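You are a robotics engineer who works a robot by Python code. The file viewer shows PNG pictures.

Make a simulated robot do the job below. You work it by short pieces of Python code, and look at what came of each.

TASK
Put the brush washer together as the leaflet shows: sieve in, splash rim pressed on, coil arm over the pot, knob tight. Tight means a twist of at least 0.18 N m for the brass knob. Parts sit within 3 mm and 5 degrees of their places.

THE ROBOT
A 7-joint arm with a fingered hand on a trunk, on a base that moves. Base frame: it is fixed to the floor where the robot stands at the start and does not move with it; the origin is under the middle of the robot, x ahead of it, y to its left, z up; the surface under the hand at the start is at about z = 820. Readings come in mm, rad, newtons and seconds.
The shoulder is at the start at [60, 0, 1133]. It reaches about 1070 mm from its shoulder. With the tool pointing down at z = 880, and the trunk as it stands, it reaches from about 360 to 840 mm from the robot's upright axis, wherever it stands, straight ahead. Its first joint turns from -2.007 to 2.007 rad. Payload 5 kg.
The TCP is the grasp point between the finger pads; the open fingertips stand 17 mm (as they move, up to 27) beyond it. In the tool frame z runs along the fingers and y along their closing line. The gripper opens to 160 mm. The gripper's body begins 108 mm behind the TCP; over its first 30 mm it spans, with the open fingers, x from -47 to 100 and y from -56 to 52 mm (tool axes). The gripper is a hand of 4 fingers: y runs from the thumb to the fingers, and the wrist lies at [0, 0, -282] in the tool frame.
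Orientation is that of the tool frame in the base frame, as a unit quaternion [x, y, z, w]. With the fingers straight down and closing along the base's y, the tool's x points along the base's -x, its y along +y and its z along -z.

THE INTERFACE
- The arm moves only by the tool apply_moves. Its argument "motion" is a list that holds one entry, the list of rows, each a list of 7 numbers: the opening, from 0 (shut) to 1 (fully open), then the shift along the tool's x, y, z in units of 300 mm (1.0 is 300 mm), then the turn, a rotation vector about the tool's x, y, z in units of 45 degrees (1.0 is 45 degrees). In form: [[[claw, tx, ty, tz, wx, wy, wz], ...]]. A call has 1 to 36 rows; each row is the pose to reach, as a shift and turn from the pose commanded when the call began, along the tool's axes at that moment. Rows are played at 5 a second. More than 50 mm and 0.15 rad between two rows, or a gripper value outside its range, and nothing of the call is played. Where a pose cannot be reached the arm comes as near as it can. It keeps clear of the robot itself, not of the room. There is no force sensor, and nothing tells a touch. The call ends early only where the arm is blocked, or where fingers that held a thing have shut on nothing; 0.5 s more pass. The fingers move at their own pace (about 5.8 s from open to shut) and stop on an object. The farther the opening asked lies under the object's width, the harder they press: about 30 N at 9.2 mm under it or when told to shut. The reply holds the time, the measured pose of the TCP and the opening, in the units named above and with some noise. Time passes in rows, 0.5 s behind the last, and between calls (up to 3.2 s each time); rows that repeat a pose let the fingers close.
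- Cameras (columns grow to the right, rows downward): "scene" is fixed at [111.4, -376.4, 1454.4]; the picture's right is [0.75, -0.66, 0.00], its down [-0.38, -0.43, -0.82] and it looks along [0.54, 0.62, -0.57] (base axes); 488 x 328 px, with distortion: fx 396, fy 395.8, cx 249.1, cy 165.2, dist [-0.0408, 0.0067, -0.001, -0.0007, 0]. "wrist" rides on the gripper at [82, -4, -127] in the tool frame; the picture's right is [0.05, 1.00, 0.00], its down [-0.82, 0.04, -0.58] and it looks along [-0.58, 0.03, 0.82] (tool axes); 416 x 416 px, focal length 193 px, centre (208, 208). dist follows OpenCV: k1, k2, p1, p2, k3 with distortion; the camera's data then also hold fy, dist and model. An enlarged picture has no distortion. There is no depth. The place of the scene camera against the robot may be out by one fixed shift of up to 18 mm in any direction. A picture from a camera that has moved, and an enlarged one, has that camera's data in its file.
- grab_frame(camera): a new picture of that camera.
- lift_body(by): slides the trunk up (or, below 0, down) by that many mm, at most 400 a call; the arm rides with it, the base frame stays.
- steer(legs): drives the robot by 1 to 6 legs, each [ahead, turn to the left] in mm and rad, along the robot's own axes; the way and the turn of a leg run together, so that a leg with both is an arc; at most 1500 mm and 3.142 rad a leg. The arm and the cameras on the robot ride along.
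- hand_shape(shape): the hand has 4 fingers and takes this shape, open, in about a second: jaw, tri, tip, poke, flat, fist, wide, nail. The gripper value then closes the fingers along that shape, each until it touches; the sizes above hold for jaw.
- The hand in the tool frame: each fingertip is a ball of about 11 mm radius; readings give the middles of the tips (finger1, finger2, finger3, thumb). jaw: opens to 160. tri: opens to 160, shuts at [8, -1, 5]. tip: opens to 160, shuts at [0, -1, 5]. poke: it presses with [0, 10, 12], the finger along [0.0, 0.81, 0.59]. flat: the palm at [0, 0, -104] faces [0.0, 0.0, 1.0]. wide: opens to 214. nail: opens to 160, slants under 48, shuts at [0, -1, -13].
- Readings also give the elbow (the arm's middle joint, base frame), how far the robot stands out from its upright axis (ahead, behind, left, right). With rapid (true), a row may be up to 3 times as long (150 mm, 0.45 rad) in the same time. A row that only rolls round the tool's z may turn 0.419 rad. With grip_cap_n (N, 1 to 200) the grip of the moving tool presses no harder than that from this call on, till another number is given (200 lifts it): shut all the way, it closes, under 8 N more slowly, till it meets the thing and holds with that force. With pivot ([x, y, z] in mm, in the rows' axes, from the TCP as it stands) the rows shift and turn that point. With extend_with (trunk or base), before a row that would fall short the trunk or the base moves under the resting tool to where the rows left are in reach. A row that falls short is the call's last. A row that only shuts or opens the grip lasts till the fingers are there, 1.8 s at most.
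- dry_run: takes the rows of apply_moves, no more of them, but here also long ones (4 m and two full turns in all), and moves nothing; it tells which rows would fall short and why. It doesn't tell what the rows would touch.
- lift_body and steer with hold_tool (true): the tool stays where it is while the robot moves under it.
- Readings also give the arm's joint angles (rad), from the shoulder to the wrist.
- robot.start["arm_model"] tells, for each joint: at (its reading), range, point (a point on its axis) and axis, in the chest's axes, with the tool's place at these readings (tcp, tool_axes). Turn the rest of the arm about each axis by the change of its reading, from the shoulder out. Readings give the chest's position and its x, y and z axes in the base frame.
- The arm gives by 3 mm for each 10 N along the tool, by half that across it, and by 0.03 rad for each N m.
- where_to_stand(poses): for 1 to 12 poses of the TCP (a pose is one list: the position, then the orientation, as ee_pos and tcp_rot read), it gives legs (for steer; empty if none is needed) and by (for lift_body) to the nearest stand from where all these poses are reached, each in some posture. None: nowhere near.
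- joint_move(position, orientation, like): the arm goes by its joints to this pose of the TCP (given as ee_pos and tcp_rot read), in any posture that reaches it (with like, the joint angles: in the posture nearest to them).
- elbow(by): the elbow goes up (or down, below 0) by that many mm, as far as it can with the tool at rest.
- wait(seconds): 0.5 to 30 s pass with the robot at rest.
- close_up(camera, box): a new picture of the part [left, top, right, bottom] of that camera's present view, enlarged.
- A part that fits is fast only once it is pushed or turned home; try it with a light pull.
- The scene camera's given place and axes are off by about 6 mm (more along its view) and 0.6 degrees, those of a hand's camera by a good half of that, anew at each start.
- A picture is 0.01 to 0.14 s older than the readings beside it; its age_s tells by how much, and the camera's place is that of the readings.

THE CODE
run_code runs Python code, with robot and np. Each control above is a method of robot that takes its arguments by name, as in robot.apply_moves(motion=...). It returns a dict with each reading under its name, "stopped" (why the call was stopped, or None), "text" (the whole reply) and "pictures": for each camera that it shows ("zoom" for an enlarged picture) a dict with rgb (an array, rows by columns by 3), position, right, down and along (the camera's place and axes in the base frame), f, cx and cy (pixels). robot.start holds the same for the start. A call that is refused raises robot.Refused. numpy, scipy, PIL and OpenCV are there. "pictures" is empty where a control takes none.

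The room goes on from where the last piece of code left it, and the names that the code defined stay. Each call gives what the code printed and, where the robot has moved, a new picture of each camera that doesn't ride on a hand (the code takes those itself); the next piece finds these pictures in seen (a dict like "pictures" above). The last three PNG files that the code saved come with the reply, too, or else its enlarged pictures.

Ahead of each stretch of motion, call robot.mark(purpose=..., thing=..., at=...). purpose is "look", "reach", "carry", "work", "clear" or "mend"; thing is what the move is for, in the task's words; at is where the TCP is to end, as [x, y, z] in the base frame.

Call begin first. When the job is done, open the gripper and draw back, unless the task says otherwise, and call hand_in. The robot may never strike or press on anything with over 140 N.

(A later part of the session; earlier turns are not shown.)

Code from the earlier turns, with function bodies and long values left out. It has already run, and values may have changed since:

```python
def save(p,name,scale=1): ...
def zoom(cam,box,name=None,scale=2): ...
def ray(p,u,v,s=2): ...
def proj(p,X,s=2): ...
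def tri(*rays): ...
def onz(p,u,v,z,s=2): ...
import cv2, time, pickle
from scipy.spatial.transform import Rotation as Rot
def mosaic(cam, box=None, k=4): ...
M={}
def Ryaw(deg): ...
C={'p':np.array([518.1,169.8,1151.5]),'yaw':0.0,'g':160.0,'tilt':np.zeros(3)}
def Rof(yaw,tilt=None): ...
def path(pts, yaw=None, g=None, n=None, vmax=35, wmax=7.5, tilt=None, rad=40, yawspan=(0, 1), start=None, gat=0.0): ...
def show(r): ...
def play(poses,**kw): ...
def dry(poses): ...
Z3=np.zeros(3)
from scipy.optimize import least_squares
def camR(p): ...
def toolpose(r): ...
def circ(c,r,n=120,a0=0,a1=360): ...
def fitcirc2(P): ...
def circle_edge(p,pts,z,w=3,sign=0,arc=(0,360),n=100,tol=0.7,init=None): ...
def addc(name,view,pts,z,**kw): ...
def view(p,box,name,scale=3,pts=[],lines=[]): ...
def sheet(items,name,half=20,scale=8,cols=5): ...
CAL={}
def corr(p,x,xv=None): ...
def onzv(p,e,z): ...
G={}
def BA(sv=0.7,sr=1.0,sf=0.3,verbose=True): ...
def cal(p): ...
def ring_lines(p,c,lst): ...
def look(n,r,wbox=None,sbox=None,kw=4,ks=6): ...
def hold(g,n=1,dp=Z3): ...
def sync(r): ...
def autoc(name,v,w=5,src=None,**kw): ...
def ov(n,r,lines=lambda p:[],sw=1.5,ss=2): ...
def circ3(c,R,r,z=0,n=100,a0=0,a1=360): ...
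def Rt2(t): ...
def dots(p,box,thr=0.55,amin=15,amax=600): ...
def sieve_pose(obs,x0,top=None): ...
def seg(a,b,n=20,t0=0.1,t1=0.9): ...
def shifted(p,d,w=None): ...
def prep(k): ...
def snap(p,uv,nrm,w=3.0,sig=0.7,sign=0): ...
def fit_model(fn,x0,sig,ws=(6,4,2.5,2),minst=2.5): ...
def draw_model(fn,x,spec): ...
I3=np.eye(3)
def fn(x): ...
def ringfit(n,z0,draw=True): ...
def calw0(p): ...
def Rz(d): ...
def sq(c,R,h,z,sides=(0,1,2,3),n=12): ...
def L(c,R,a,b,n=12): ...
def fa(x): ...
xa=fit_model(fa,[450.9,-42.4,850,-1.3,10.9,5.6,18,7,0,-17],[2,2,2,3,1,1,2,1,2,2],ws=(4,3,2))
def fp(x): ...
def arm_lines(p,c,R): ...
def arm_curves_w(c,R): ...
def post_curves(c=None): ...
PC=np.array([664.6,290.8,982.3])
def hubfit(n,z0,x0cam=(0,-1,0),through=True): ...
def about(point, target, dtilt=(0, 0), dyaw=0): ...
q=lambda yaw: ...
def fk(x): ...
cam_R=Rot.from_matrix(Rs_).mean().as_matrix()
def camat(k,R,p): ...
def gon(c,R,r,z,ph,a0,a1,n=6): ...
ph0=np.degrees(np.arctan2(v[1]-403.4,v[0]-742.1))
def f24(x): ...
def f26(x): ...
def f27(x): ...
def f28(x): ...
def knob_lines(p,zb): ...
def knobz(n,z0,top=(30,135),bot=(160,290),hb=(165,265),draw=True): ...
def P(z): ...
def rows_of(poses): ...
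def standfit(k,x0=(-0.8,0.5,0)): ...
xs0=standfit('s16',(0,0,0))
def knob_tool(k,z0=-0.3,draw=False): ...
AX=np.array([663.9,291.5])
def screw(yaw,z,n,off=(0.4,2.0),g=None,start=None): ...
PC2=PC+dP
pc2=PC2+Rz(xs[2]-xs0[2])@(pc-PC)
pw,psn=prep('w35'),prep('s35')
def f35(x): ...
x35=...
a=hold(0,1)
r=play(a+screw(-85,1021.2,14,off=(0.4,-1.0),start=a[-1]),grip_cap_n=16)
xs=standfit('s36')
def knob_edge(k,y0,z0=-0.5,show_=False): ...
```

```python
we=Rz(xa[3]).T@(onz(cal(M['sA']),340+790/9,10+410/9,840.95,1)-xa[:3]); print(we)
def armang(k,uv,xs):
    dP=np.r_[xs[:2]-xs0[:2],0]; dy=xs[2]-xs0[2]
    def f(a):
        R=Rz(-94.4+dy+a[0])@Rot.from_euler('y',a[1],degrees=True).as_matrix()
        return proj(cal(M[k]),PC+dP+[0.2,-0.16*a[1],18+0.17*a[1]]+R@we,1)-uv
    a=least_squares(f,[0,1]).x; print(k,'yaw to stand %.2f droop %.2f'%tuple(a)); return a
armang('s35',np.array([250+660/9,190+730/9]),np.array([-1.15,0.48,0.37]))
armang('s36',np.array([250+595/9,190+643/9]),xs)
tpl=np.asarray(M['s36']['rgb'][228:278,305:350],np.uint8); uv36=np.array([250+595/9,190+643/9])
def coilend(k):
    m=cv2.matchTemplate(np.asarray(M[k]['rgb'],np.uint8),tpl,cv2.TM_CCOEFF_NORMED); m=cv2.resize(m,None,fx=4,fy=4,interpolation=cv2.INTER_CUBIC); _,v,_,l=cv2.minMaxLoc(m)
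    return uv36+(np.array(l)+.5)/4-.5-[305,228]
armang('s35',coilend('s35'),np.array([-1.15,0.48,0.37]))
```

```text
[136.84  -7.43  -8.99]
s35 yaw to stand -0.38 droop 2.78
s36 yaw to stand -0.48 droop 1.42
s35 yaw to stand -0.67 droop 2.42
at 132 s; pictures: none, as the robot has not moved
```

```python
off=(0.65,2.9); AX=(C['p']+Ryaw(C['yaw'])@np.array([*off,0]))[:2]; print(AX)
robot.mark(purpose='work',thing='brass knob',at=[*AX,1020.9])
n=36; ph_prev=5.3; rot_prev=xs[2]
for yaw,rows in((-150,6),(-178,3),(-203,3),(-228,3),(-250,3),(-270,3)):
    n+=1
    r=play(screw(yaw,1021.2+(yaw+85)/360,rows,off=off))
    look(n,r,[140,130,280,270],[222,95,303,207],kw=6)
    xs=standfit('s%d'%n,xs); o,ph=knob_edge('w%d'%n,2.9,0); armang('s%d'%n,coilend('s%d'%n),xs)
    dph=(ph-ph_prev+180/14)%(360/14)-180/14
    dimg=np.abs(M['s%d'%n]['rgb'][480:640].astype(float).mean(2)-M['s%d'%(n-1)]['rgb'][480:640].astype(float).mean(2))
    print('== yaw',yaw,'lag',dph,'stand turn',xs[2]-rot_prev,'changed px',(dimg>30).sum())
    if r['stopped'] or abs(dph)>3 or abs(xs[2]-rot_prev)>1.2 or (dimg>30).sum()>2500: break
    ph_prev=ph; rot_prev=xs[2]
save(M['w%d'%n],'a.png',1.2)
```

```text
[667.76 292.09]
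stopped None t 133.1 ee [667.7, 295.6, 1020.4] cmd [ 665.75  294.28 1021.02] yaw -150.0 roterr deg [ 0.17 -0.19 -0.57] grip 9.3 
 tips [[29.6, -2.2, 2.7], [-1.0, 24.0, 7.6], [-30.0, 1.2, 2.7], [-0.2, -19.7, 4.3]] 
 q [-0.689, 0.578, -0.271, 1.457, -0.208, 1.325, 1.077] chest [70.9, 0.5, 1133.3]
cam in tool [  82.34   -4.03 -128.44]
x [ 4.04  1.92 -2.02] 
sd [0.13 0.09 0.08] 
 [(20, -0.1), (20, 0.1), (59, -0.0), (39, 0.0), (30, -0.7)]
w37 knob in tool [0.85 2.56 0.12] phase 4.8 res 0.34
s37 yaw to stand -0.43 droop 0.93
== yaw -150 lag -0.5038390902814172 stand turn -0.41557594913126206 changed px 1016
stopped None t 134.0 ee [668.6, 295.9, 1020.5] cmd [ 667.01  294.96 1020.94] yaw -178.0 roterr deg [ 0.   -0.11 -0.51] grip 9.3 
 tips [[29.6, -2.2, 2.7], [-1.0, 24.0, 7.6], [-30.0, 1.2, 2.7], [-0.2, -19.7, 4.3]] 
 q [-0.763, 0.595, -0.377, 1.452, -0.147, 1.337, 1.517] chest [71.0, 0.3, 1133.4]
cam in tool [  81.89   -3.88 -128.24]
x [ 4.15  1.86 -2.07] 
sd [0.13 0.09 0.08] 
 [(20, 0.0), (20, -0.1), (59, -0.1), (40, -0.0), (29, -0.8)]
w38 knob in tool [ 0.91  2.56 -0.19] phase 5.1 res 0.37
s38 yaw to stand -0.45 droop 0.67
== yaw -178 lag 0.28122107914301253 stand turn -0.04719171680172485 changed px 2
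stopped None t 134.9 ee [670.3, 297.0, 1020.6] cmd [ 668.3   295.01 1020.87] yaw -203.0 roterr deg [-0.05 -0.22 -0.32] grip 9.3 
 tips [[29.6, -2.2, 2.7], [-1.0, 24.0, 7.6], [-30.0, 1.2, 2.7], [-0.2, -19.7, 4.3]] 
 q [-0.843, 0.618, -0.501, 1.447, -0.077, 1.36, 1.888] chest [71.8, -0.1, 1132.0]
cam in tool [  82.55   -3.02 -127.68]
x [ 4.02  1.62 -2.06] 
sd [0.13 0.09 0.08] 
 [(20, 0.0), (20, -0.1), (59, -0.0), (40, -0.0), (27, -0.6)]
w39 knob in tool [ 0.87  2.45 -0.19] phase 6.2 res 0.40
s39 yaw to stand -0.51 droop 0.48
== yaw -203 lag 1.0993066435044518 stand turn 0.008069276244757617 changed px 1
stopped None t 135.8 ee [670.4, 295.3, 1021.8] cmd [ 669.48  294.51 1020.8 ] yaw -228.0 roterr deg [-0.09 -0.21 -0.41] grip 9.3 
 tips [[29.6, -2.2, 2.7], [-1.0, 24.0, 7.6], [-30.0, 1.2, 2.7], [-0.2, -19.7, 4.3]] 
 q [-0.906, 0.646, -0.606, 1.443, -0.014, 1.381, 2.271] chest [71.6, 0.0, 1132.0]
cam in tool [  82.79   -5.9  -126.49]
x [ 3.94  1.58 -2.05] 
sd [0.13 0.09 0.08] 
 [(20, 0.0), (20, 0.0), (59, -0.0), (40, 0.0), (28, -0.6)]
w40 knob in tool [ 0.92  2.85 -0.07] phase 6.1 res 0.80
s40 yaw to stand -0.47 droop 0.28
== yaw -228 lag -0.0934738182687731 stand turn 0.014356246973032949 changed px 0
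stopped None t 136.7 ee [673.1, 294.8, 1020.9] cmd [ 670.27  293.69 1020.74] yaw -250.0 roterr deg [-0.2  -0.28 -0.21] grip 8.8 
 tips [[29.9, -3.1, 3.2], [-1.0, 24.0, 7.6], [-30.3, 0.6, 2.9], [-0.2, -19.7, 4.3]] 
 q [-0.962, 0.675, -0.7, 1.438, 0.044, 1.407, 2.599] chest [71.5, -0.3, 1132.0]
cam in tool [  82.55   -4.23 -127.58]
x [ 3.94  1.63 -2.05] 
sd [0.13 0.09 0.08] 
 [(20, -0.0), (20, -0.0), (59, -0.0), (40, -0.0), (28, -0.6)]
w41 knob in tool [ 0.73  2.6  -0.21] phase 5.1 res 0.52
s41 yaw to stand -0.55 droop 0.07
== yaw -250 lag -0.9334013415962552 stand turn -0.00018227868259268476 changed px 0
stopped None t 137.6 ee [671.5, 294.7, 1021.3] cmd [ 670.66  292.74 1020.69] yaw -270.0 roterr deg [-0.24 -0.08 -0.32] grip 8.5 
 tips [[29.9, -3.1, 3.2], [-1.0, 24.0, 7.6], [-30.3, 0.6, 2.9], [-0.2, -19.7, 4.3]] 
 q [-1.021, 0.716, -0.812, 1.438, 0.115, 1.44, 2.882] chest [71.0, 1.2, 1133.2]
cam in tool [  84.01   -5.05 -125.94]
x [ 3.67  1.64 -1.96] 
sd [0.13 0.1  0.08] 
 [(20, -0.2), (20, 0.1), (59, -0.0), (40, 0.0), (27, -0.7)]
w42 knob in tool [ 0.65  2.51 -0.24] phase 5.0 res 0.29
s42 yaw to stand -0.68 droop -0.04
== yaw -270 lag -0.13215301897408338 stand turn 0.08513482432694808 changed px 0
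at 138 s; pictures: scene, b.png, a.png
```

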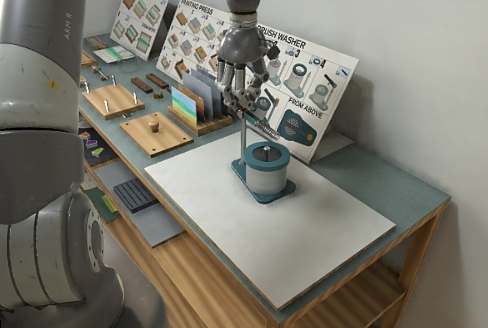

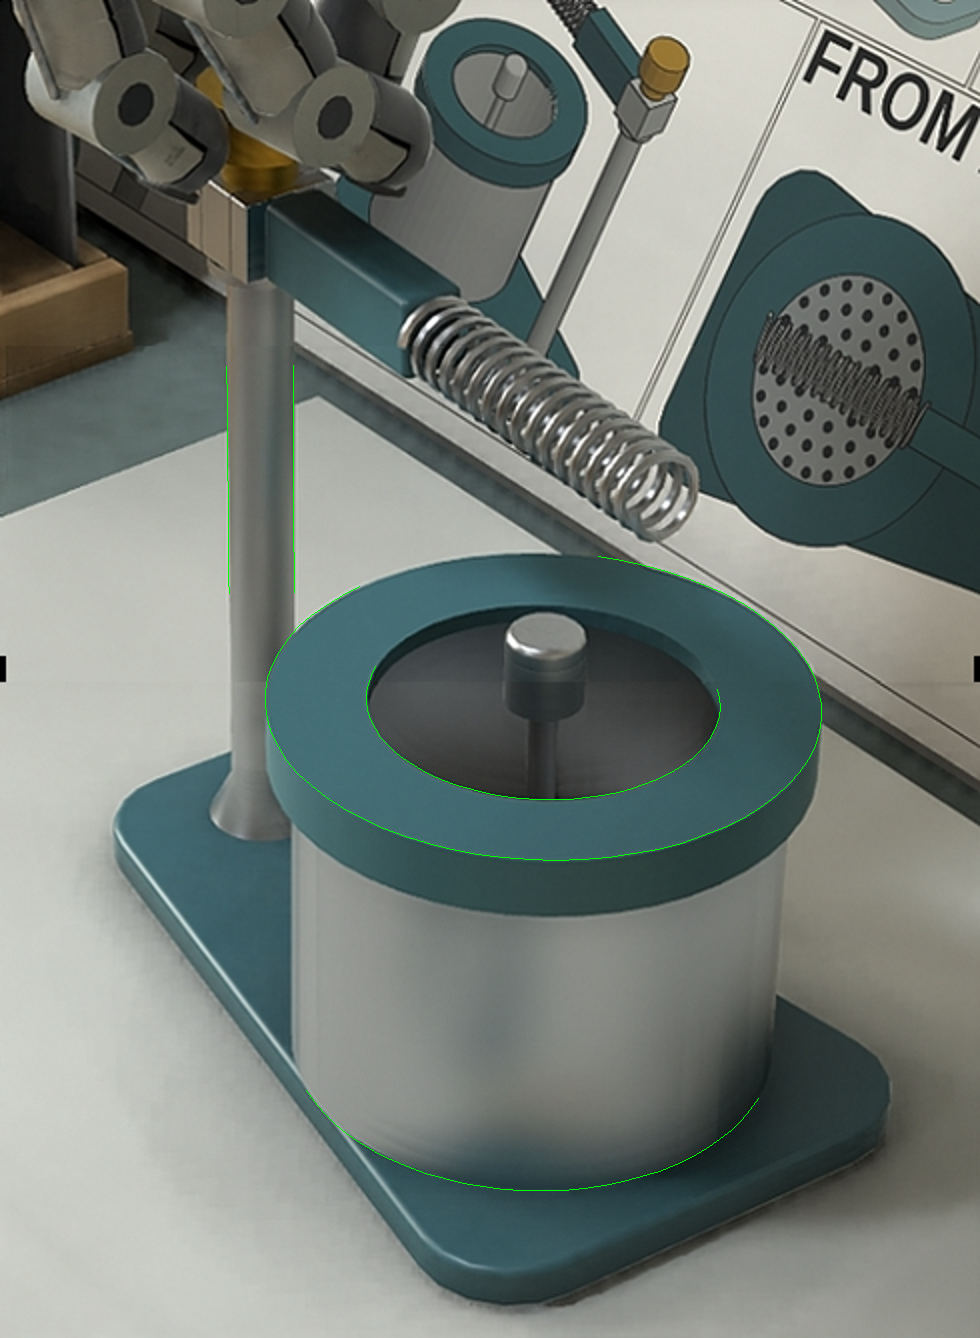

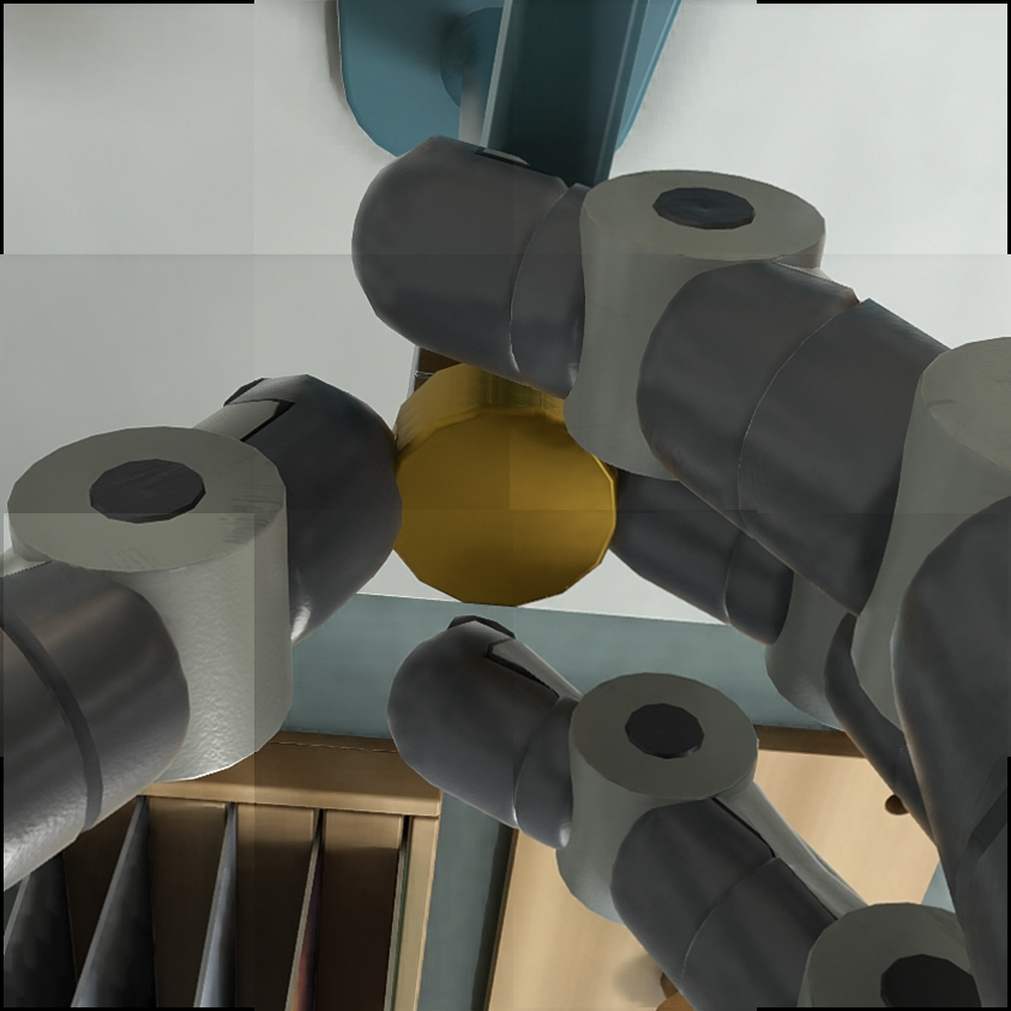

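```python
AX=(C['p']+Ryaw(C['yaw'])@np.array([0.65,2.55,0]))[:2]+[0.6,0]
robot.mark(purpose='reach',thing='brass knob',at=[*AX,1021.2])
r=play(hold(40,1))
assert r['fingertips'][1][1]-r['fingertips'][3][1]>53
a=screw(-262,1022.3,1,off=(0.6,1.8))
b=screw(-95,1022.3,10,off=(0.4,0.8),start=a[-1])
r=play(a+b+screw(-85,1020.9,2,off=(0.4,0.8),start=b[-1]))
look(43,r,[140,40,280,270],[222,95,303,207],kw=6)
xs=standfit('s43',xs); o,ph=knob_edge('w43',0.8,0); armang('s43',coilend('s43'),xs)
view(M['s43'],(30,0,380,300),'b.png',3.5,lines=ring_lines(cal(M['s43']),PC+np.r_[xs[:2]-xs0[:2],0],[(PC[2]+18,7.6)])); save(M['w43'],'a.png',1)
```

```text
stopped None t 139.1 ee [671.0, 293.6, 1020.1] cmd [ 670.66  292.74 1020.69] yaw -270.0 roterr deg [-0.32 -0.   -0.32] grip 39.1 
 tips [[29.9, 29.8, 5.7], [-0.2, 31.9, 7.2], [-29.9, 29.6, 6.8], [0.4, -32.8, 4.1]] 
 q [-1.023, 0.716, -0.812, 1.44, 0.115, 1.44, 2.883] chest [70.8, 1.1, 1133.2]
stopped None t 142.1 ee [669.6, 291.7, 1022.7] cmd [ 667.95  291.62 1020.9 ] yaw -85.0 roterr deg [ 0.08 -0.08 -0.06] grip 39.2 
 tips [[29.9, 29.8, 5.7], [-0.2, 31.9, 7.2], [-29.9, 29.6, 6.8], [0.4, -32.8, 4.1]] 
 q [-0.534, 0.569, -0.054, 1.452, -0.339, 1.321, 0.016] chest [70.8, 1.1, 1133.2]
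cam in tool [  82.02   -2.67 -125.89]
x [ 3.85  1.7  -1.99] 
sd [0.13 0.09 0.08] 
 [(20, -0.2), (20, 0.1), (59, -0.0), (40, 0.0), (29, -0.6)]
w43 knob in tool [ 1.48 -1.15  0.25] phase -0.6 res 0.32
s43 yaw to stand -0.69 droop -0.10
at 142 s; pictures: scene, b.png, a.png
```

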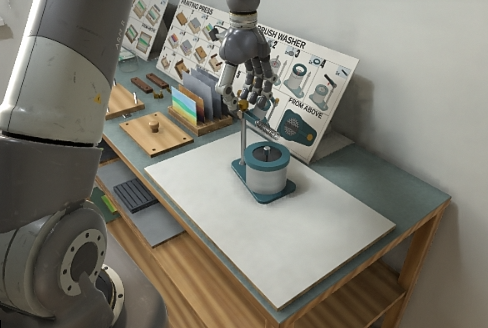

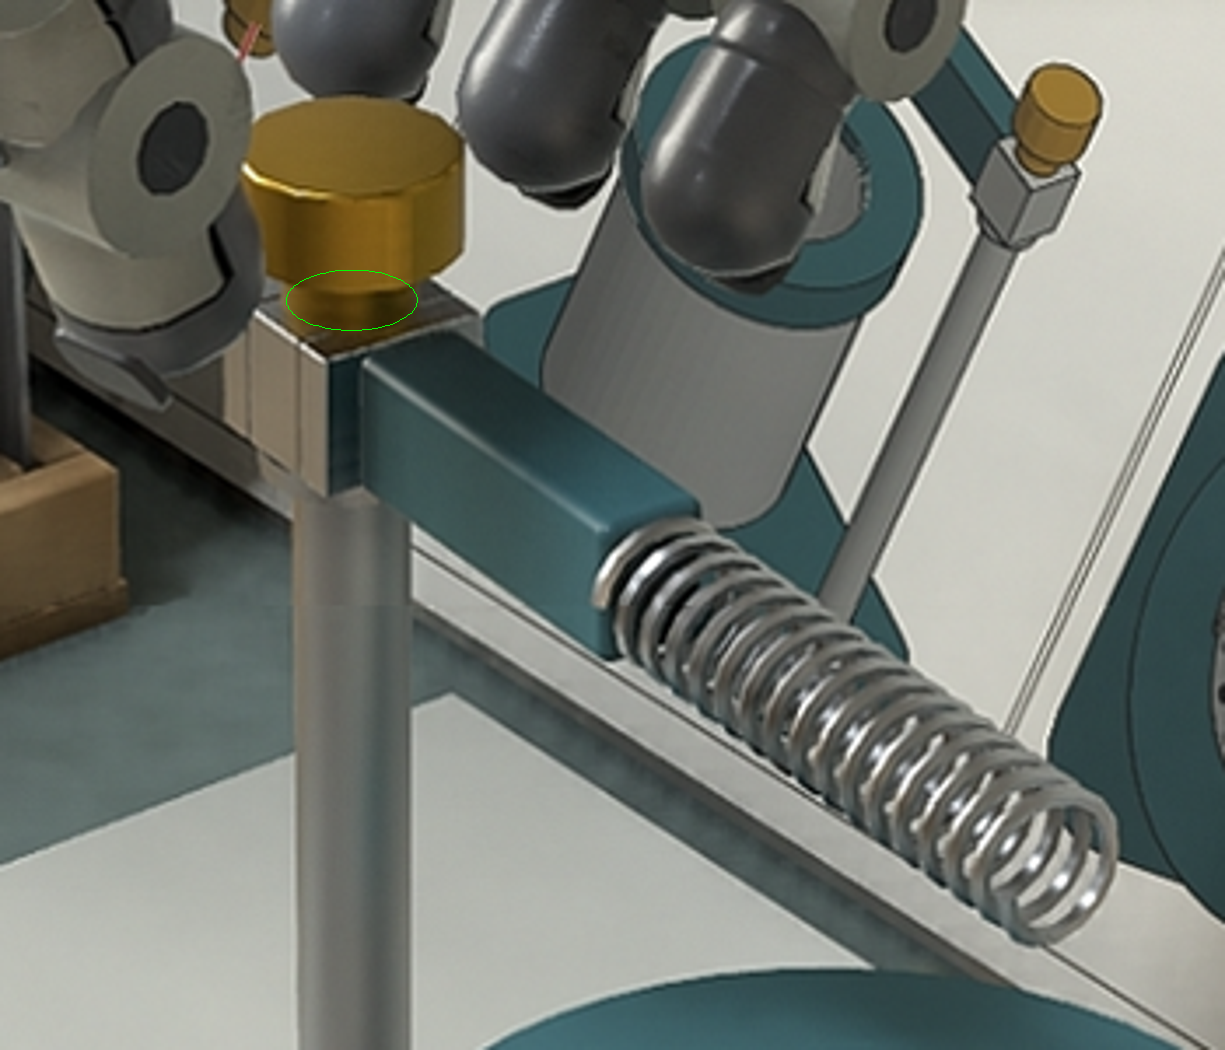

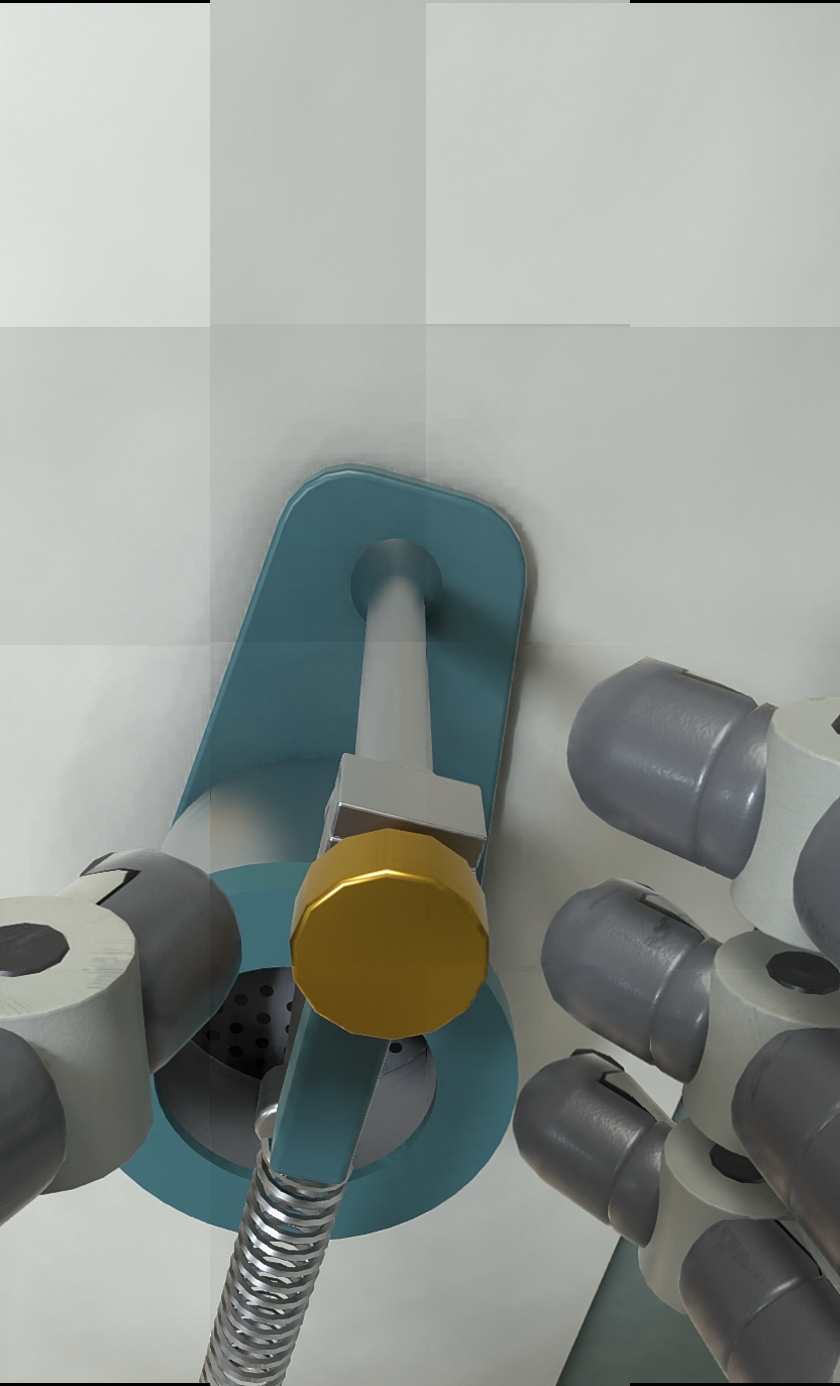

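```python
p=C['p']+Ryaw(C['yaw'])@np.array([1.3,-2.6,0.3])
robot.mark(purpose='work',thing='brass knob',at=p.tolist())
r=play([(p,-85,33,Z3),(p,-85,0,Z3)],grip_cap_n=16)
n=44
HIST=[]
def status(n,r,y0=2.5):
    global xs
    look(n,r,[140,130,280,270],[222,95,303,207],kw=6)
    M['W%d'%n]=mosaic('wrist',[0,0,416,416],2); M['W%d'%n]['r']=r
    xs=standfit('s%d'%n,xs); o,ph=knob_edge('w%d'%n,y0,0); a=armang('s%d'%n,coilend('s%d'%n),xs)
    cy=np.degrees(Rot.from_matrix(camR(M['w%d'%n])@cam_R.T@Ryaw(C['yaw']).T).as_rotvec())[2]
    HIST.append((n,C['yaw'],round(ph,1),round(xs[2],2),round(a[0],2),round(cy,2))); return o,ph
o,ph_prev=status(n,r); rot_prev=xs[2]; ph_first=ph_prev
off=(o[0],o[1]+0.2); AX=(C['p']+Ryaw(C['yaw'])@np.array([*off,0]))[:2]
for i in range(5):
    n+=1
    r=play(screw(C['yaw']-15,C['p'][2],2,off=off))
    o,ph=status(n,r,off[1])
    dph=(ph-ph_first+180/14)%(360/14)-180/14
    if r['stopped'] or abs(dph)>3 or abs(xs[2]-rot_prev)>1.0: break
print(HIST)
save(M['w%d'%n],'a.png',1.2)
```

```text
stopped None t 144.6 ee [664.5, 292.7, 1020.6] cmd [ 665.25  292.69 1020.6 ] yaw -85.0 roterr deg [-0.08 -0.08 -0.22] grip 11.9 
 tips [[30.5, 2.9, 2.5], [0.9, 25.4, 6.0], [-29.8, -0.3, 2.8], [0.2, -19.4, 3.1]] 
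 q [-0.539, 0.562, -0.054, 1.466, -0.335, 1.312, 0.028] chest [70.6, 1.0, 1133.1]
cam in tool [  82.18   -3.17 -128.13]
x [ 3.94  1.72 -1.99] 
sd [0.13 0.09 0.08] 
 [(20, -0.0), (20, 0.1), (60, -0.0), (39, 0.0), (28, -0.5)]
w44 knob in tool [-0.43  3.69 -0.62] phase 0.6 res 0.41
s44 yaw to stand -0.67 droop -0.08
stopped None t 145.5 ee [666.2, 294.4, 1021.3] cmd [ 665.4  293.7 1020.6] yaw -100.0 roterr deg [-0.09 -0.07 -0.23] grip 11.8 
 tips [[29.7, 1.8, 2.6], [0.3, 26.5, 5.7], [-29.8, -0.3, 2.8], [0.2, -19.4, 3.1]] 
 q [-0.578, 0.565, -0.106, 1.463, -0.305, 1.316, 0.267] chest [70.7, 1.2, 1133.1]
cam in tool [  80.53   -4.81 -126.61]
x [ 4.44  1.68 -2.22] 
sd [0.13 0.09 0.08] 
 [(20, 0.0), (20, 0.0), (59, -0.1), (40, 0.0), (30, -0.7)]
w45 knob in tool [-0.39  3.84 -0.32] phase 1.2 res 0.44
s45 yaw to stand -0.82 droop -0.07
stopped None t 146.3 ee [667.2, 296.1, 1019.7] cmd [ 665.82  294.64 1020.6 ] yaw -115.0 roterr deg [-0.13 -0.22 -0.16] grip 11.6 
 tips [[29.7, 1.8, 2.6], [-0.2, 25.2, 6.1], [-29.8, -0.3, 2.8], [0.2, -19.4, 3.1]] 
 q [-0.616, 0.571, -0.161, 1.459, -0.276, 1.318, 0.51] chest [70.8, 1.4, 1133.1]
cam in tool [  80.2    -3.33 -128.05]
x [ 5.33  1.8  -2.56] 
sd [0.13 0.09 0.08] 
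 [(20, 0.0), (20, 0.0), (59, -0.1), (40, -0.0), (29, -0.5)]
w46 knob in tool [-0.04  3.95 -0.51] phase 1.4 res 0.36
s46 yaw to stand -0.94 droop -0.04
stopped None t 147.1 ee [667.0, 296.1, 1020.4] cmd [ 666.46  295.43 1020.6 ] yaw -130.0 roterr deg [-0.01 -0.26  0.05] grip 11.1 
 tips [[29.7, 1.8, 2.6], [0.3, 25.4, 6.9], [-29.8, -0.3, 2.8], [0.2, -19.4, 3.1]] 
 q [-0.656, 0.574, -0.216, 1.457, -0.246, 1.319, 0.747] chest [70.9, 1.4, 1133.2]
cam in tool [  81.44   -3.81 -126.99]
x [ 5.24  1.69 -2.56] 
sd [0.13 0.1  0.08] 
 [(20, 0.0), (20, 0.0), (59, -0.0), (40, 0.0), (29, -0.8)]
w47 knob in tool [ 0.12  4.19 -0.48] phase 3.3 res 0.29
s47 yaw to stand -1.18 droop -0.06
stopped None t 148.3 ee [668.0, 296.8, 1020.8] cmd [ 667.28  296.04 1020.6 ] yaw -145.0 roterr deg [ 0.14 -0.07  0.17] grip 10.1 
 tips [[29.7, 1.8, 2.6], [0.3, 25.4, 6.9], [-30.2, -1.5, 3.3], [-0.3, -17.7, 2.9]] 
 q [-0.691, 0.585, -0.269, 1.45, -0.209, 1.33, 0.979] chest [71.1, 1.3, 1133.2]
cam in tool [  82.15   -5.02 -127.09]
x [ 5.37  1.64 -2.64] 
sd [0.13 0.1  0.08] 
 [(20, 0.0), (20, 0.1), (59, -0.0), (40, 0.0), (29, -0.7)]
w48 knob in tool [ 0.01  4.44 -0.12] phase 5.6 res 0.51
s48 yaw to stand -1.34 droop 0.02
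[(44, -85.0, np.float64(0.6), np.float64(-1.99), np.float64(-0.67), np.float64(-0.13)), (45, -100.0, np.float64(1.2), np.float64(-2.22), np.float64(-0.82), np.float64(-0.19)), (46, -115.0, np.float64(1.4), np.float64(-2.56), np.float64(-0.94), np.float64(-0.15)), (47, -130.0, np.float64(3.3), np.float64(-2.56), np.float64(-1.18), np.float64(0.15)), (48, -145.0, np.float64(5.6), np.float64(-2.64), np.float64(-1.34), np.float64(0.15))]
at 148 s; pictures: scene, b.png, a.png
```

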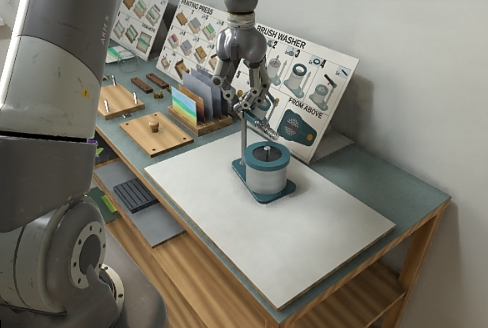

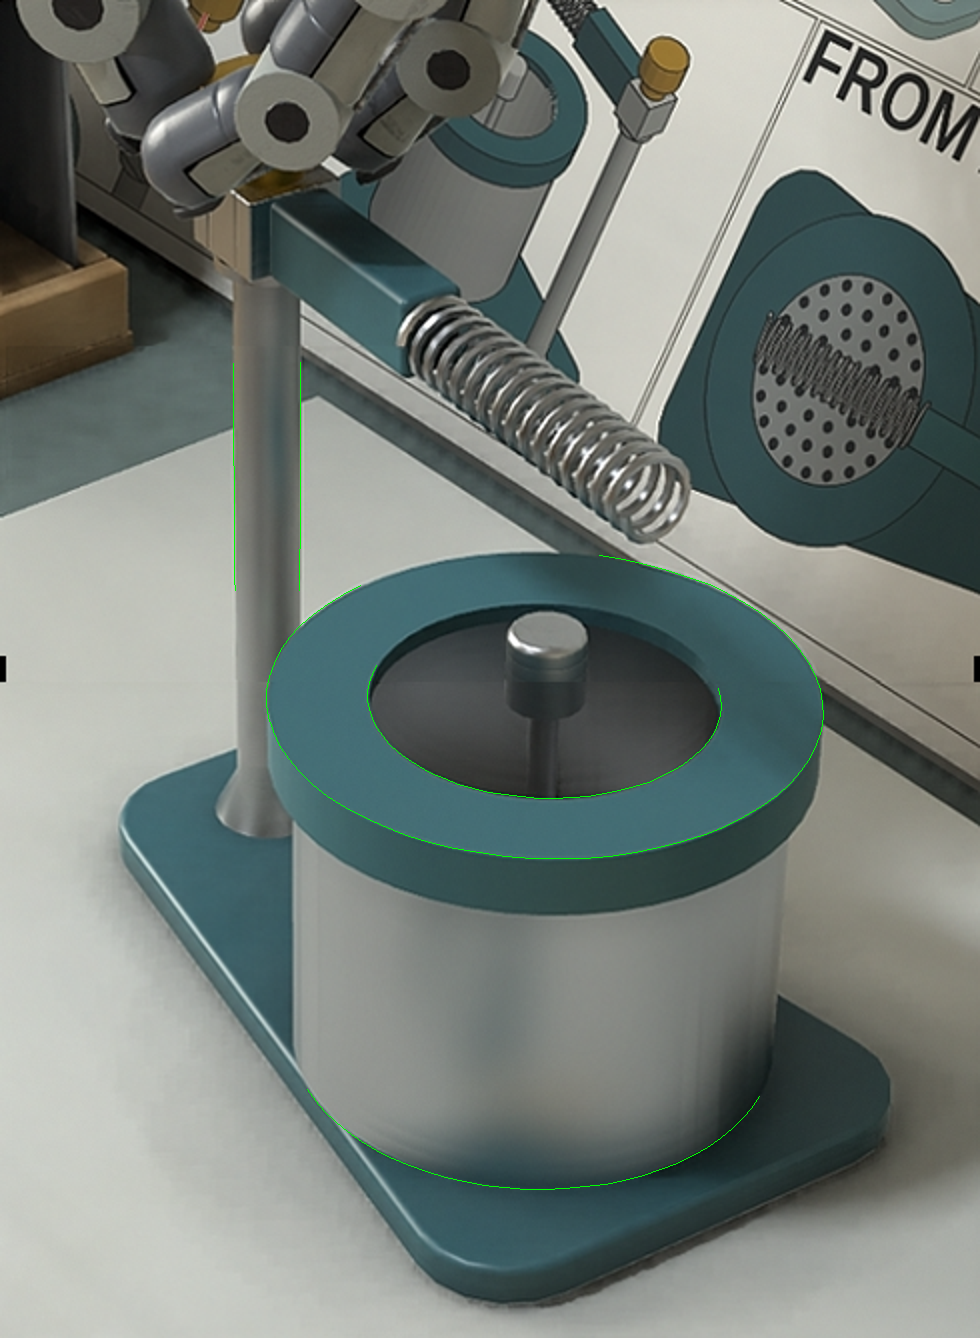

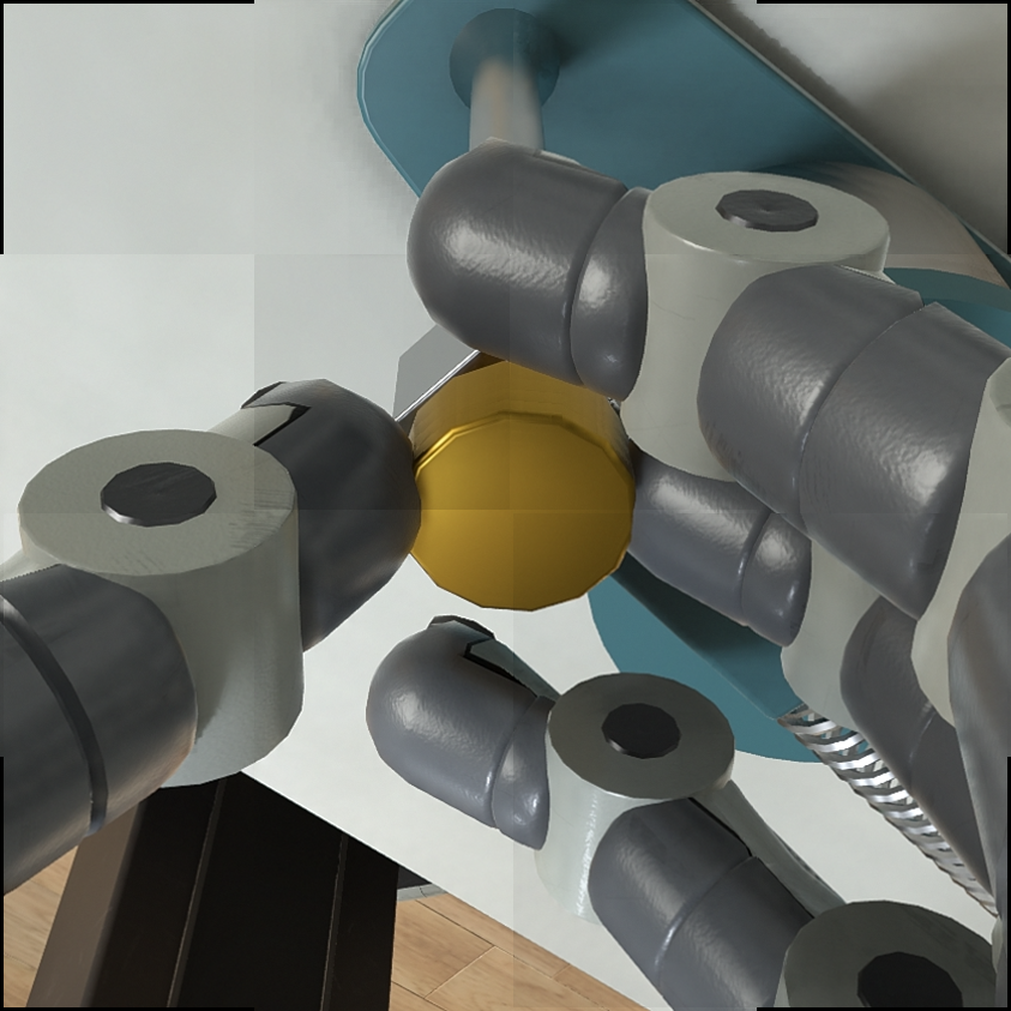

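```python
off=(0.0,4.5); AX=(C['p']+Ryaw(C['yaw'])@np.array([*off,0]))[:2]
n+=1
r=play(screw(C['yaw']-15,C['p'][2],3,off=off))
o,ph=status(n,r,off[1]); print(HIST[-3:])
save(M['w%d'%n],'a.png',1.2); save(M['W%d'%n],'c.png',1.2)
```

```text
stopped None t 149.3 ee [667.9, 296.9, 1021.0] cmd [ 668.33  296.58 1020.6 ] yaw -160.0 roterr deg [-0.32 -0.17  0.04] grip 9.8 
 tips [[29.7, 1.8, 2.6], [0.3, 25.4, 6.9], [-30.2, -1.5, 3.3], [-0.3, -17.7, 2.9]] 
 q [-0.733, 0.592, -0.328, 1.447, -0.182, 1.337, 1.22] chest [70.7, 1.2, 1133.2]
cam in tool [  82.53   -2.78 -127.54]
x [ 5.87  1.68 -2.83] 
sd [0.13 0.09 0.08] 
 [(20, -0.1), (20, 0.1), (59, -0.0), (40, -0.0), (30, -0.6)]
w49 knob in tool [1.84 4.53 0.02] phase -9.5 res 0.23
s49 yaw to stand -1.41 droop 0.04
[(47, -130.0, np.float64(3.3), np.float64(-2.56), np.float64(-1.18), np.float64(0.15)), (48, -145.0, np.float64(5.6), np.float64(-2.64), np.float64(-1.34), np.float64(0.15)), (49, -160.0, np.float64(-9.5), np.float64(-2.83), np.float64(-1.41), np.float64(-0.04))]
at 149 s; pictures: scene, b.png, a.png, c.png
```

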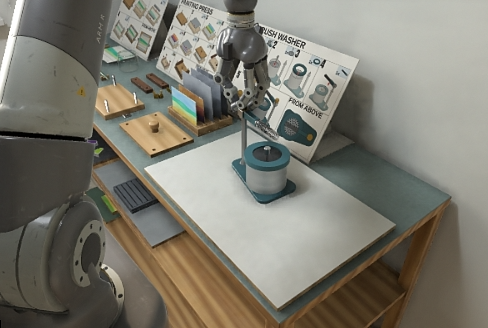

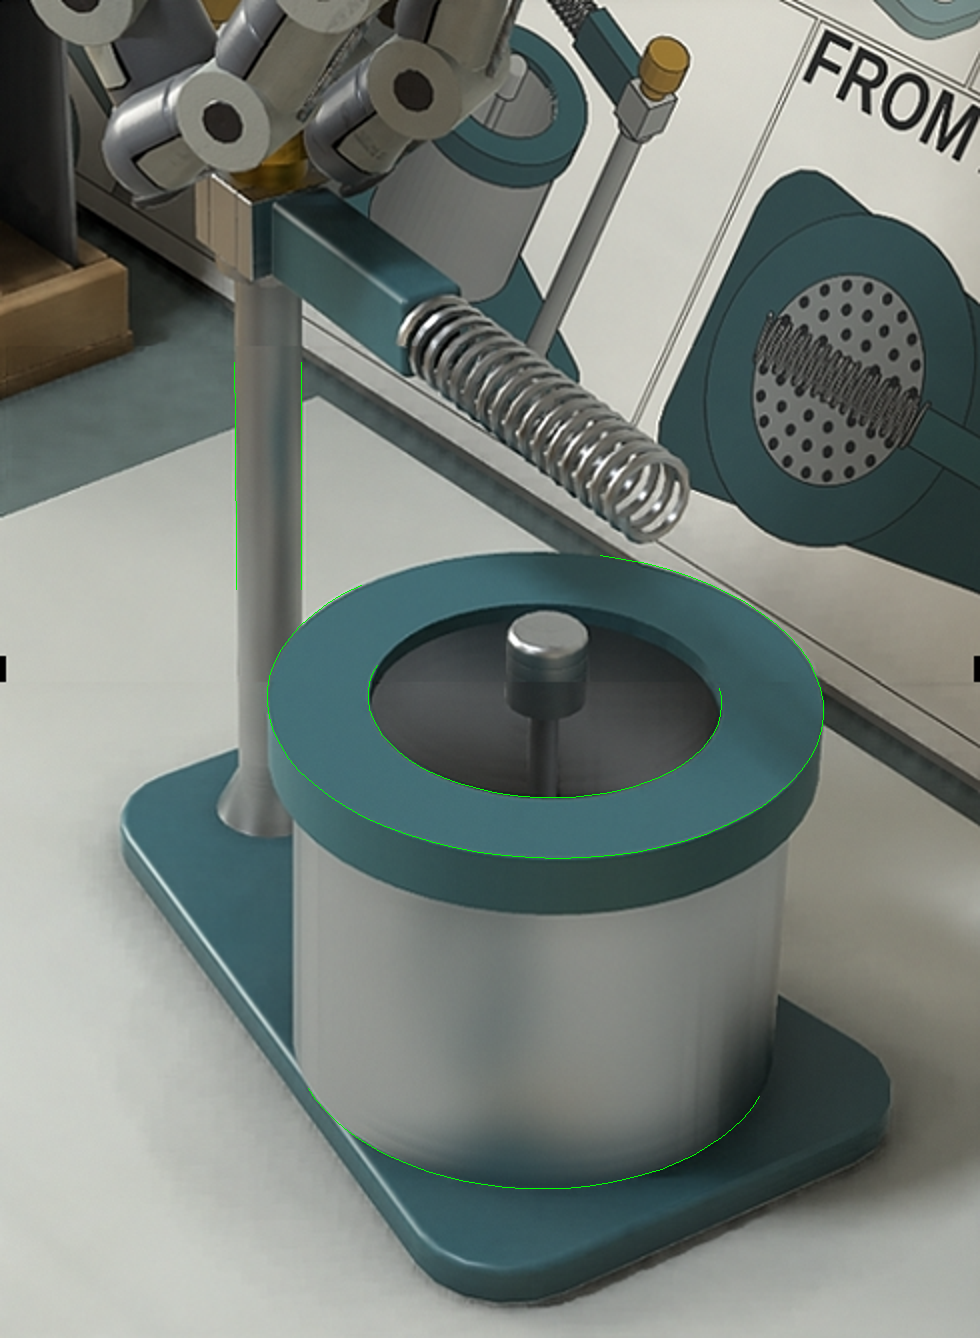

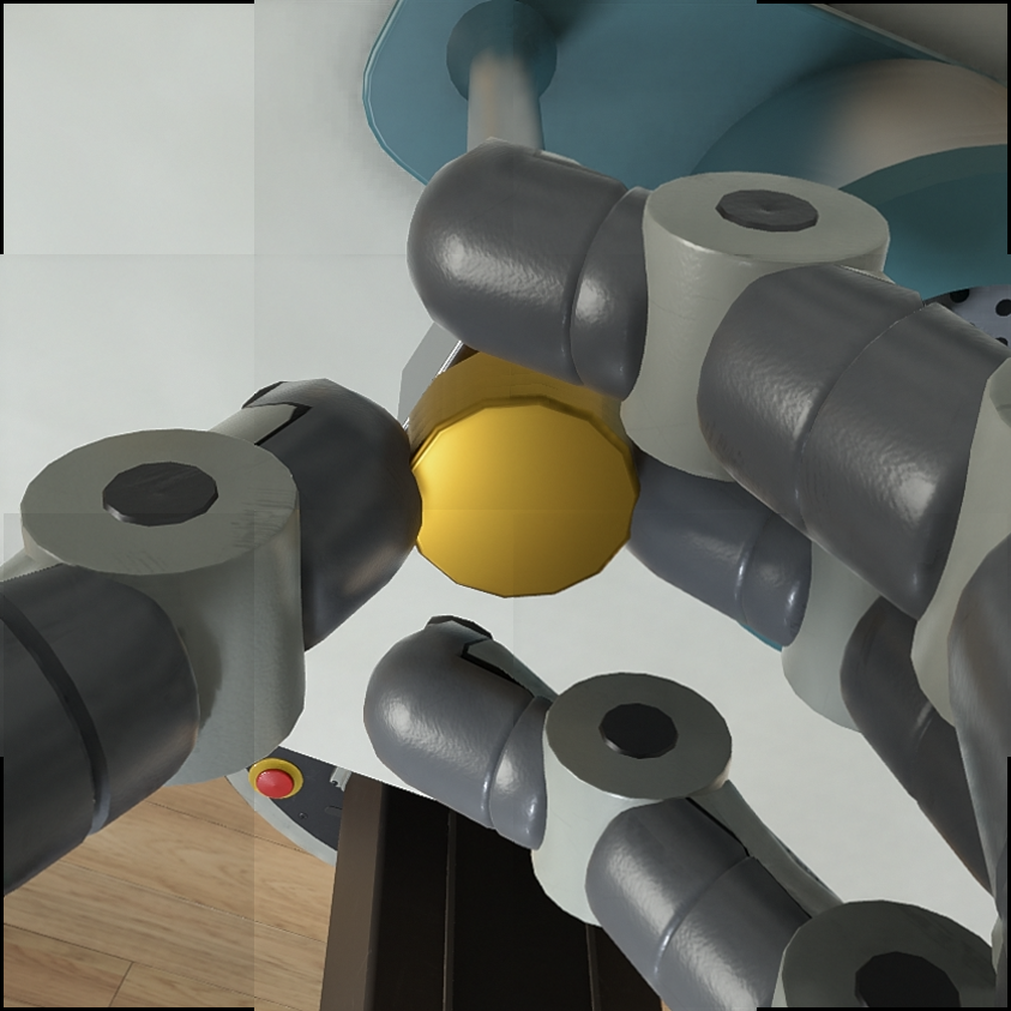

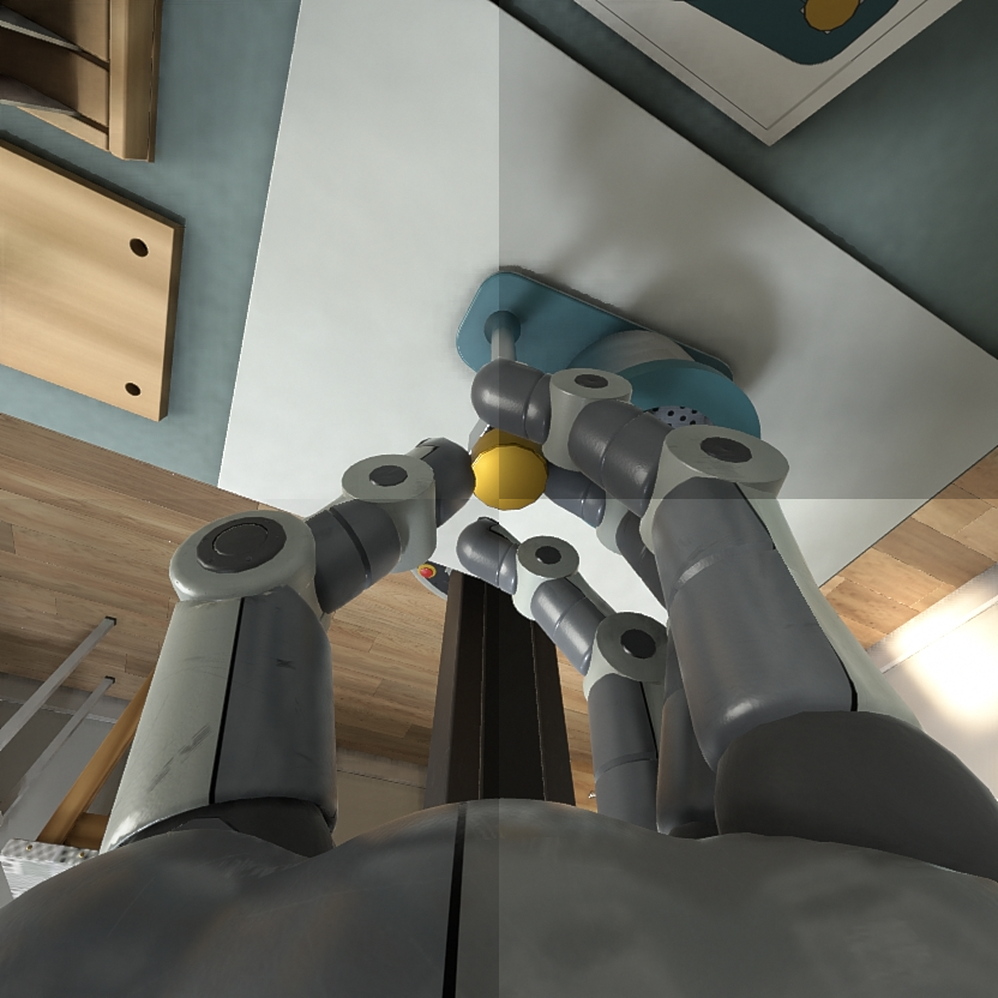

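```python
import io,contextlib
def handyaw(n,yaw,draw=False):
    k='W%d'%n; p=prep(k); E=[('b_nl','b_fl'),('b_fl','b_fr'),('b_fr','b_nr'),('b_nr','b_nl')]
    im=np.asarray(p['rgb'],float); segs=[]; cen=(G['b_nl']+G['b_fr'])/2
    for a,b in E:
        Pn=seg(G[a],G[b],120,0.01,0.99); d=(Pn-p['position'])@p['along']; uv=proj(p,Pn,1)
        ok=(d>30)&(uv>8).all(1)&(uv<824).all(1)
        hand=np.array([[70,832],[130,430],[280,370],[380,350],[390,290],[660,330],[832,640],[832,832]],np.float32)
        ok&=np.array([cv2.pointPolygonTest(hand,(float(u),float(v)),False)<0 if o else False for (u,v),o in zip(uv,ok)])
        if ok.sum()>4: segs.append(Pn[ok])
    def f(x): w=shifted(p,x[:3],x[3:]); return [(k,w,s) for s in segs]
    with contextlib.redirect_stdout(io.StringIO()): x=fit_model(f,np.zeros(6),[2,2,2,2,2,20],ws=(6,4,2,1.5))
    if draw: draw_model(f,x,[(k,'a.png',None,1.3)])
    w=shifted(p,x[:3],x[3:]); Rc=np.array([w['right'],w['down'],w['along']]).T; Rt=Rc@Rot.from_rotvec(CAL['w'][:3]/1000).as_matrix().T@cam_R.T
    e=np.degrees(Rot.from_matrix(Rt@Ryaw(yaw).T).as_rotvec()); print(n,yaw,'rot err deg',e,[len(s) for s in segs]); return e
for h in HIST: handyaw(h[0],h[1],True)
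```

```text
44 -85.0 rot err deg [-0.02 -0.07 -0.06] [44, 36, 65]
45 -100.0 rot err deg [-0.07 -0.02 -0.06] [52, 42, 57]
46 -115.0 rot err deg [-0.02 -0.19 -0.03] [79, 44, 44]
47 -130.0 rot err deg [-0.2  -0.28  0.26] [88, 52, 31]
48 -145.0 rot err deg [ 0.05 -0.15  0.08] [97, 103, 18, 17]
49 -160.0 rot err deg [-0.14 -0.2   0.05] [106, 86, 37]
at 149 s; pictures: a.png
```

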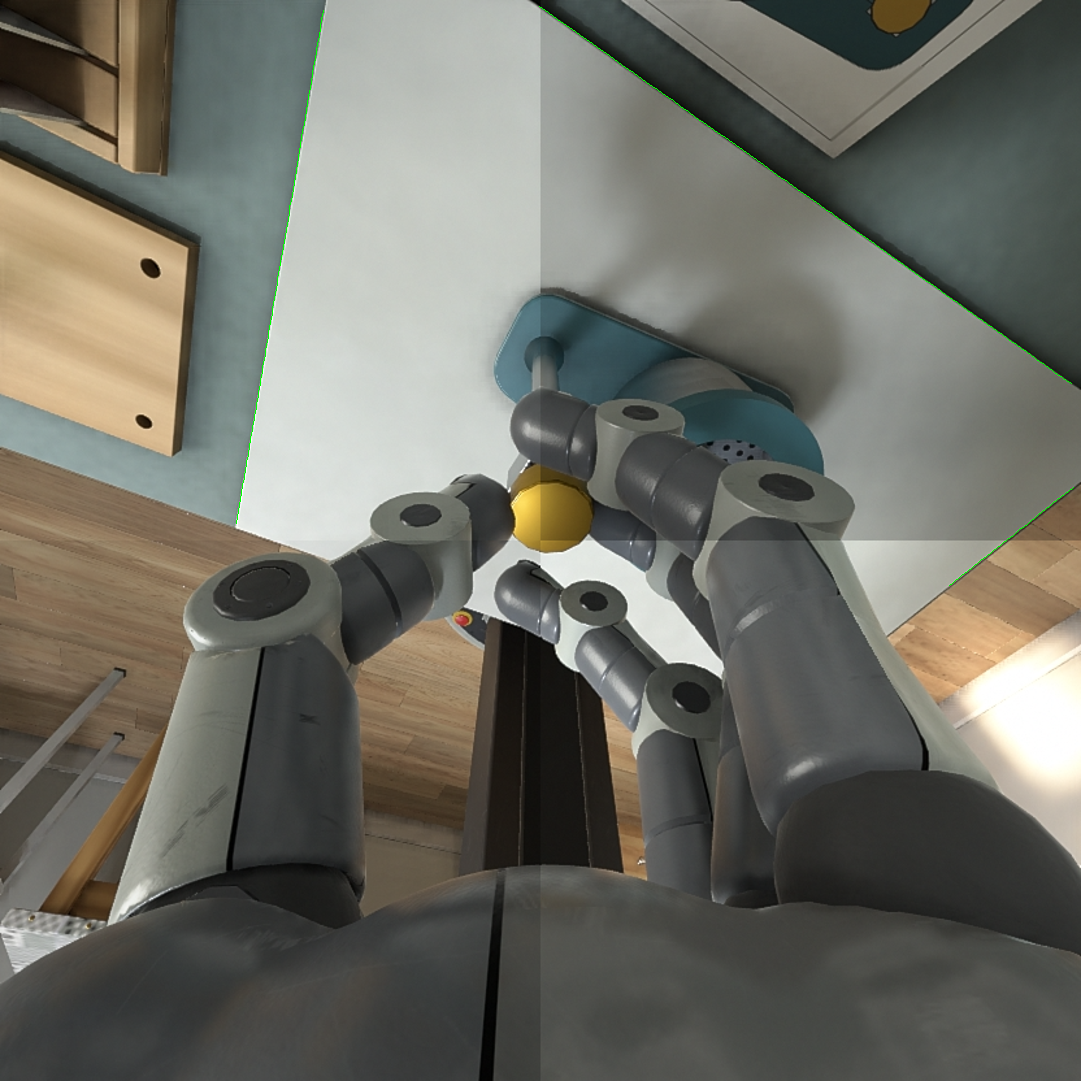

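```python
robot.mark(purpose='work',thing='brass knob',at=[*AX,1021])
r=play(hold(42,1))
n=50; o,ph=status(n,r,4.5); handyaw(n,C['yaw'])
def relrot(ka,kb):
    # rotation of the camera between two views, from the static background
    a=cv2.cvtColor(M[ka]['rgb'],cv2.COLOR_RGB2GRAY); b=cv2.cvtColor(M[kb]['rgb'],cv2.COLOR_RGB2GRAY)
    mask=np.full(a.shape,255,np.uint8); cv2.fillPoly(mask,[np.array([[30,832],[90,400],[280,330],[360,200],[640,200],[832,420],[832,832]])],0); mask[408:424]=0; mask[:,408:424]=0
    p=cv2.goodFeaturesToTrack(a,300,0.01,6,mask=mask); q,st,er=cv2.calcOpticalFlowPyrLK(a,b,p,None,winSize=(15,15)); ok=st[:,0]>0; p,q=p[ok,0]+.5,q[ok,0]+.5
    c=cal(M[ka]); X=onzv(c,p,830); Xf=onzv(c,p,0); fl=(X[:,0]<420)|(X[:,1]<-130); X[fl]=Xf[fl]
    s=least_squares(lambda x:(proj(shifted(c,x[:3],x[3:]),X,1)-q).ravel(),np.zeros(6),loss='cauchy',f_scale=0.15); print(len(p),'shift',s.x[:3],'mrad',s.x[3:],np.median(np.abs(s.fun))); return s.x
relrot('W49','W50'); print(HIST[-2:])
```

```text
stopped None t 150.7 ee [669.2, 297.3, 1021.4] cmd [ 668.33  296.58 1020.6 ] yaw -160.0 roterr deg [-0.21 -0.15 -0.3 ] grip 43.2 
 tips [[29.6, 31.9, 6.6], [0.6, 32.1, 5.5], [-29.9, 30.3, 5.7], [-0.4, -33.9, 4.4]] 
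 q [-0.731, 0.592, -0.33, 1.445, -0.182, 1.34, 1.222] chest [70.9, 1.1, 1133.2]
cam in tool [  81.99   -2.24 -127.71]
x [ 5.79  1.77 -2.78] 
sd [0.13 0.09 0.08] 
 [(20, -0.0), (20, -0.1), (59, -0.0), (40, -0.0), (30, -0.6)]
w50 knob in tool [1.31 3.65 0.38] phase -8.0 res 0.28
s50 yaw to stand -1.17 droop -0.01
50 -160.0 rot err deg [-0.13 -0.27 -0.27] [107, 87, 37]
248 shift [ 1.31 -0.56  1.24] mrad [-1.22  0.59 -5.66] 0.4558465511943268
[(49, -160.0, np.float64(-9.5), np.float64(-2.83), np.float64(-1.41), np.float64(-0.04)), (50, -160.0, np.float64(-8.0), np.float64(-2.78), np.float64(-1.17), np.float64(-0.32))]
at 151 s; pictures: scene, b.png
```

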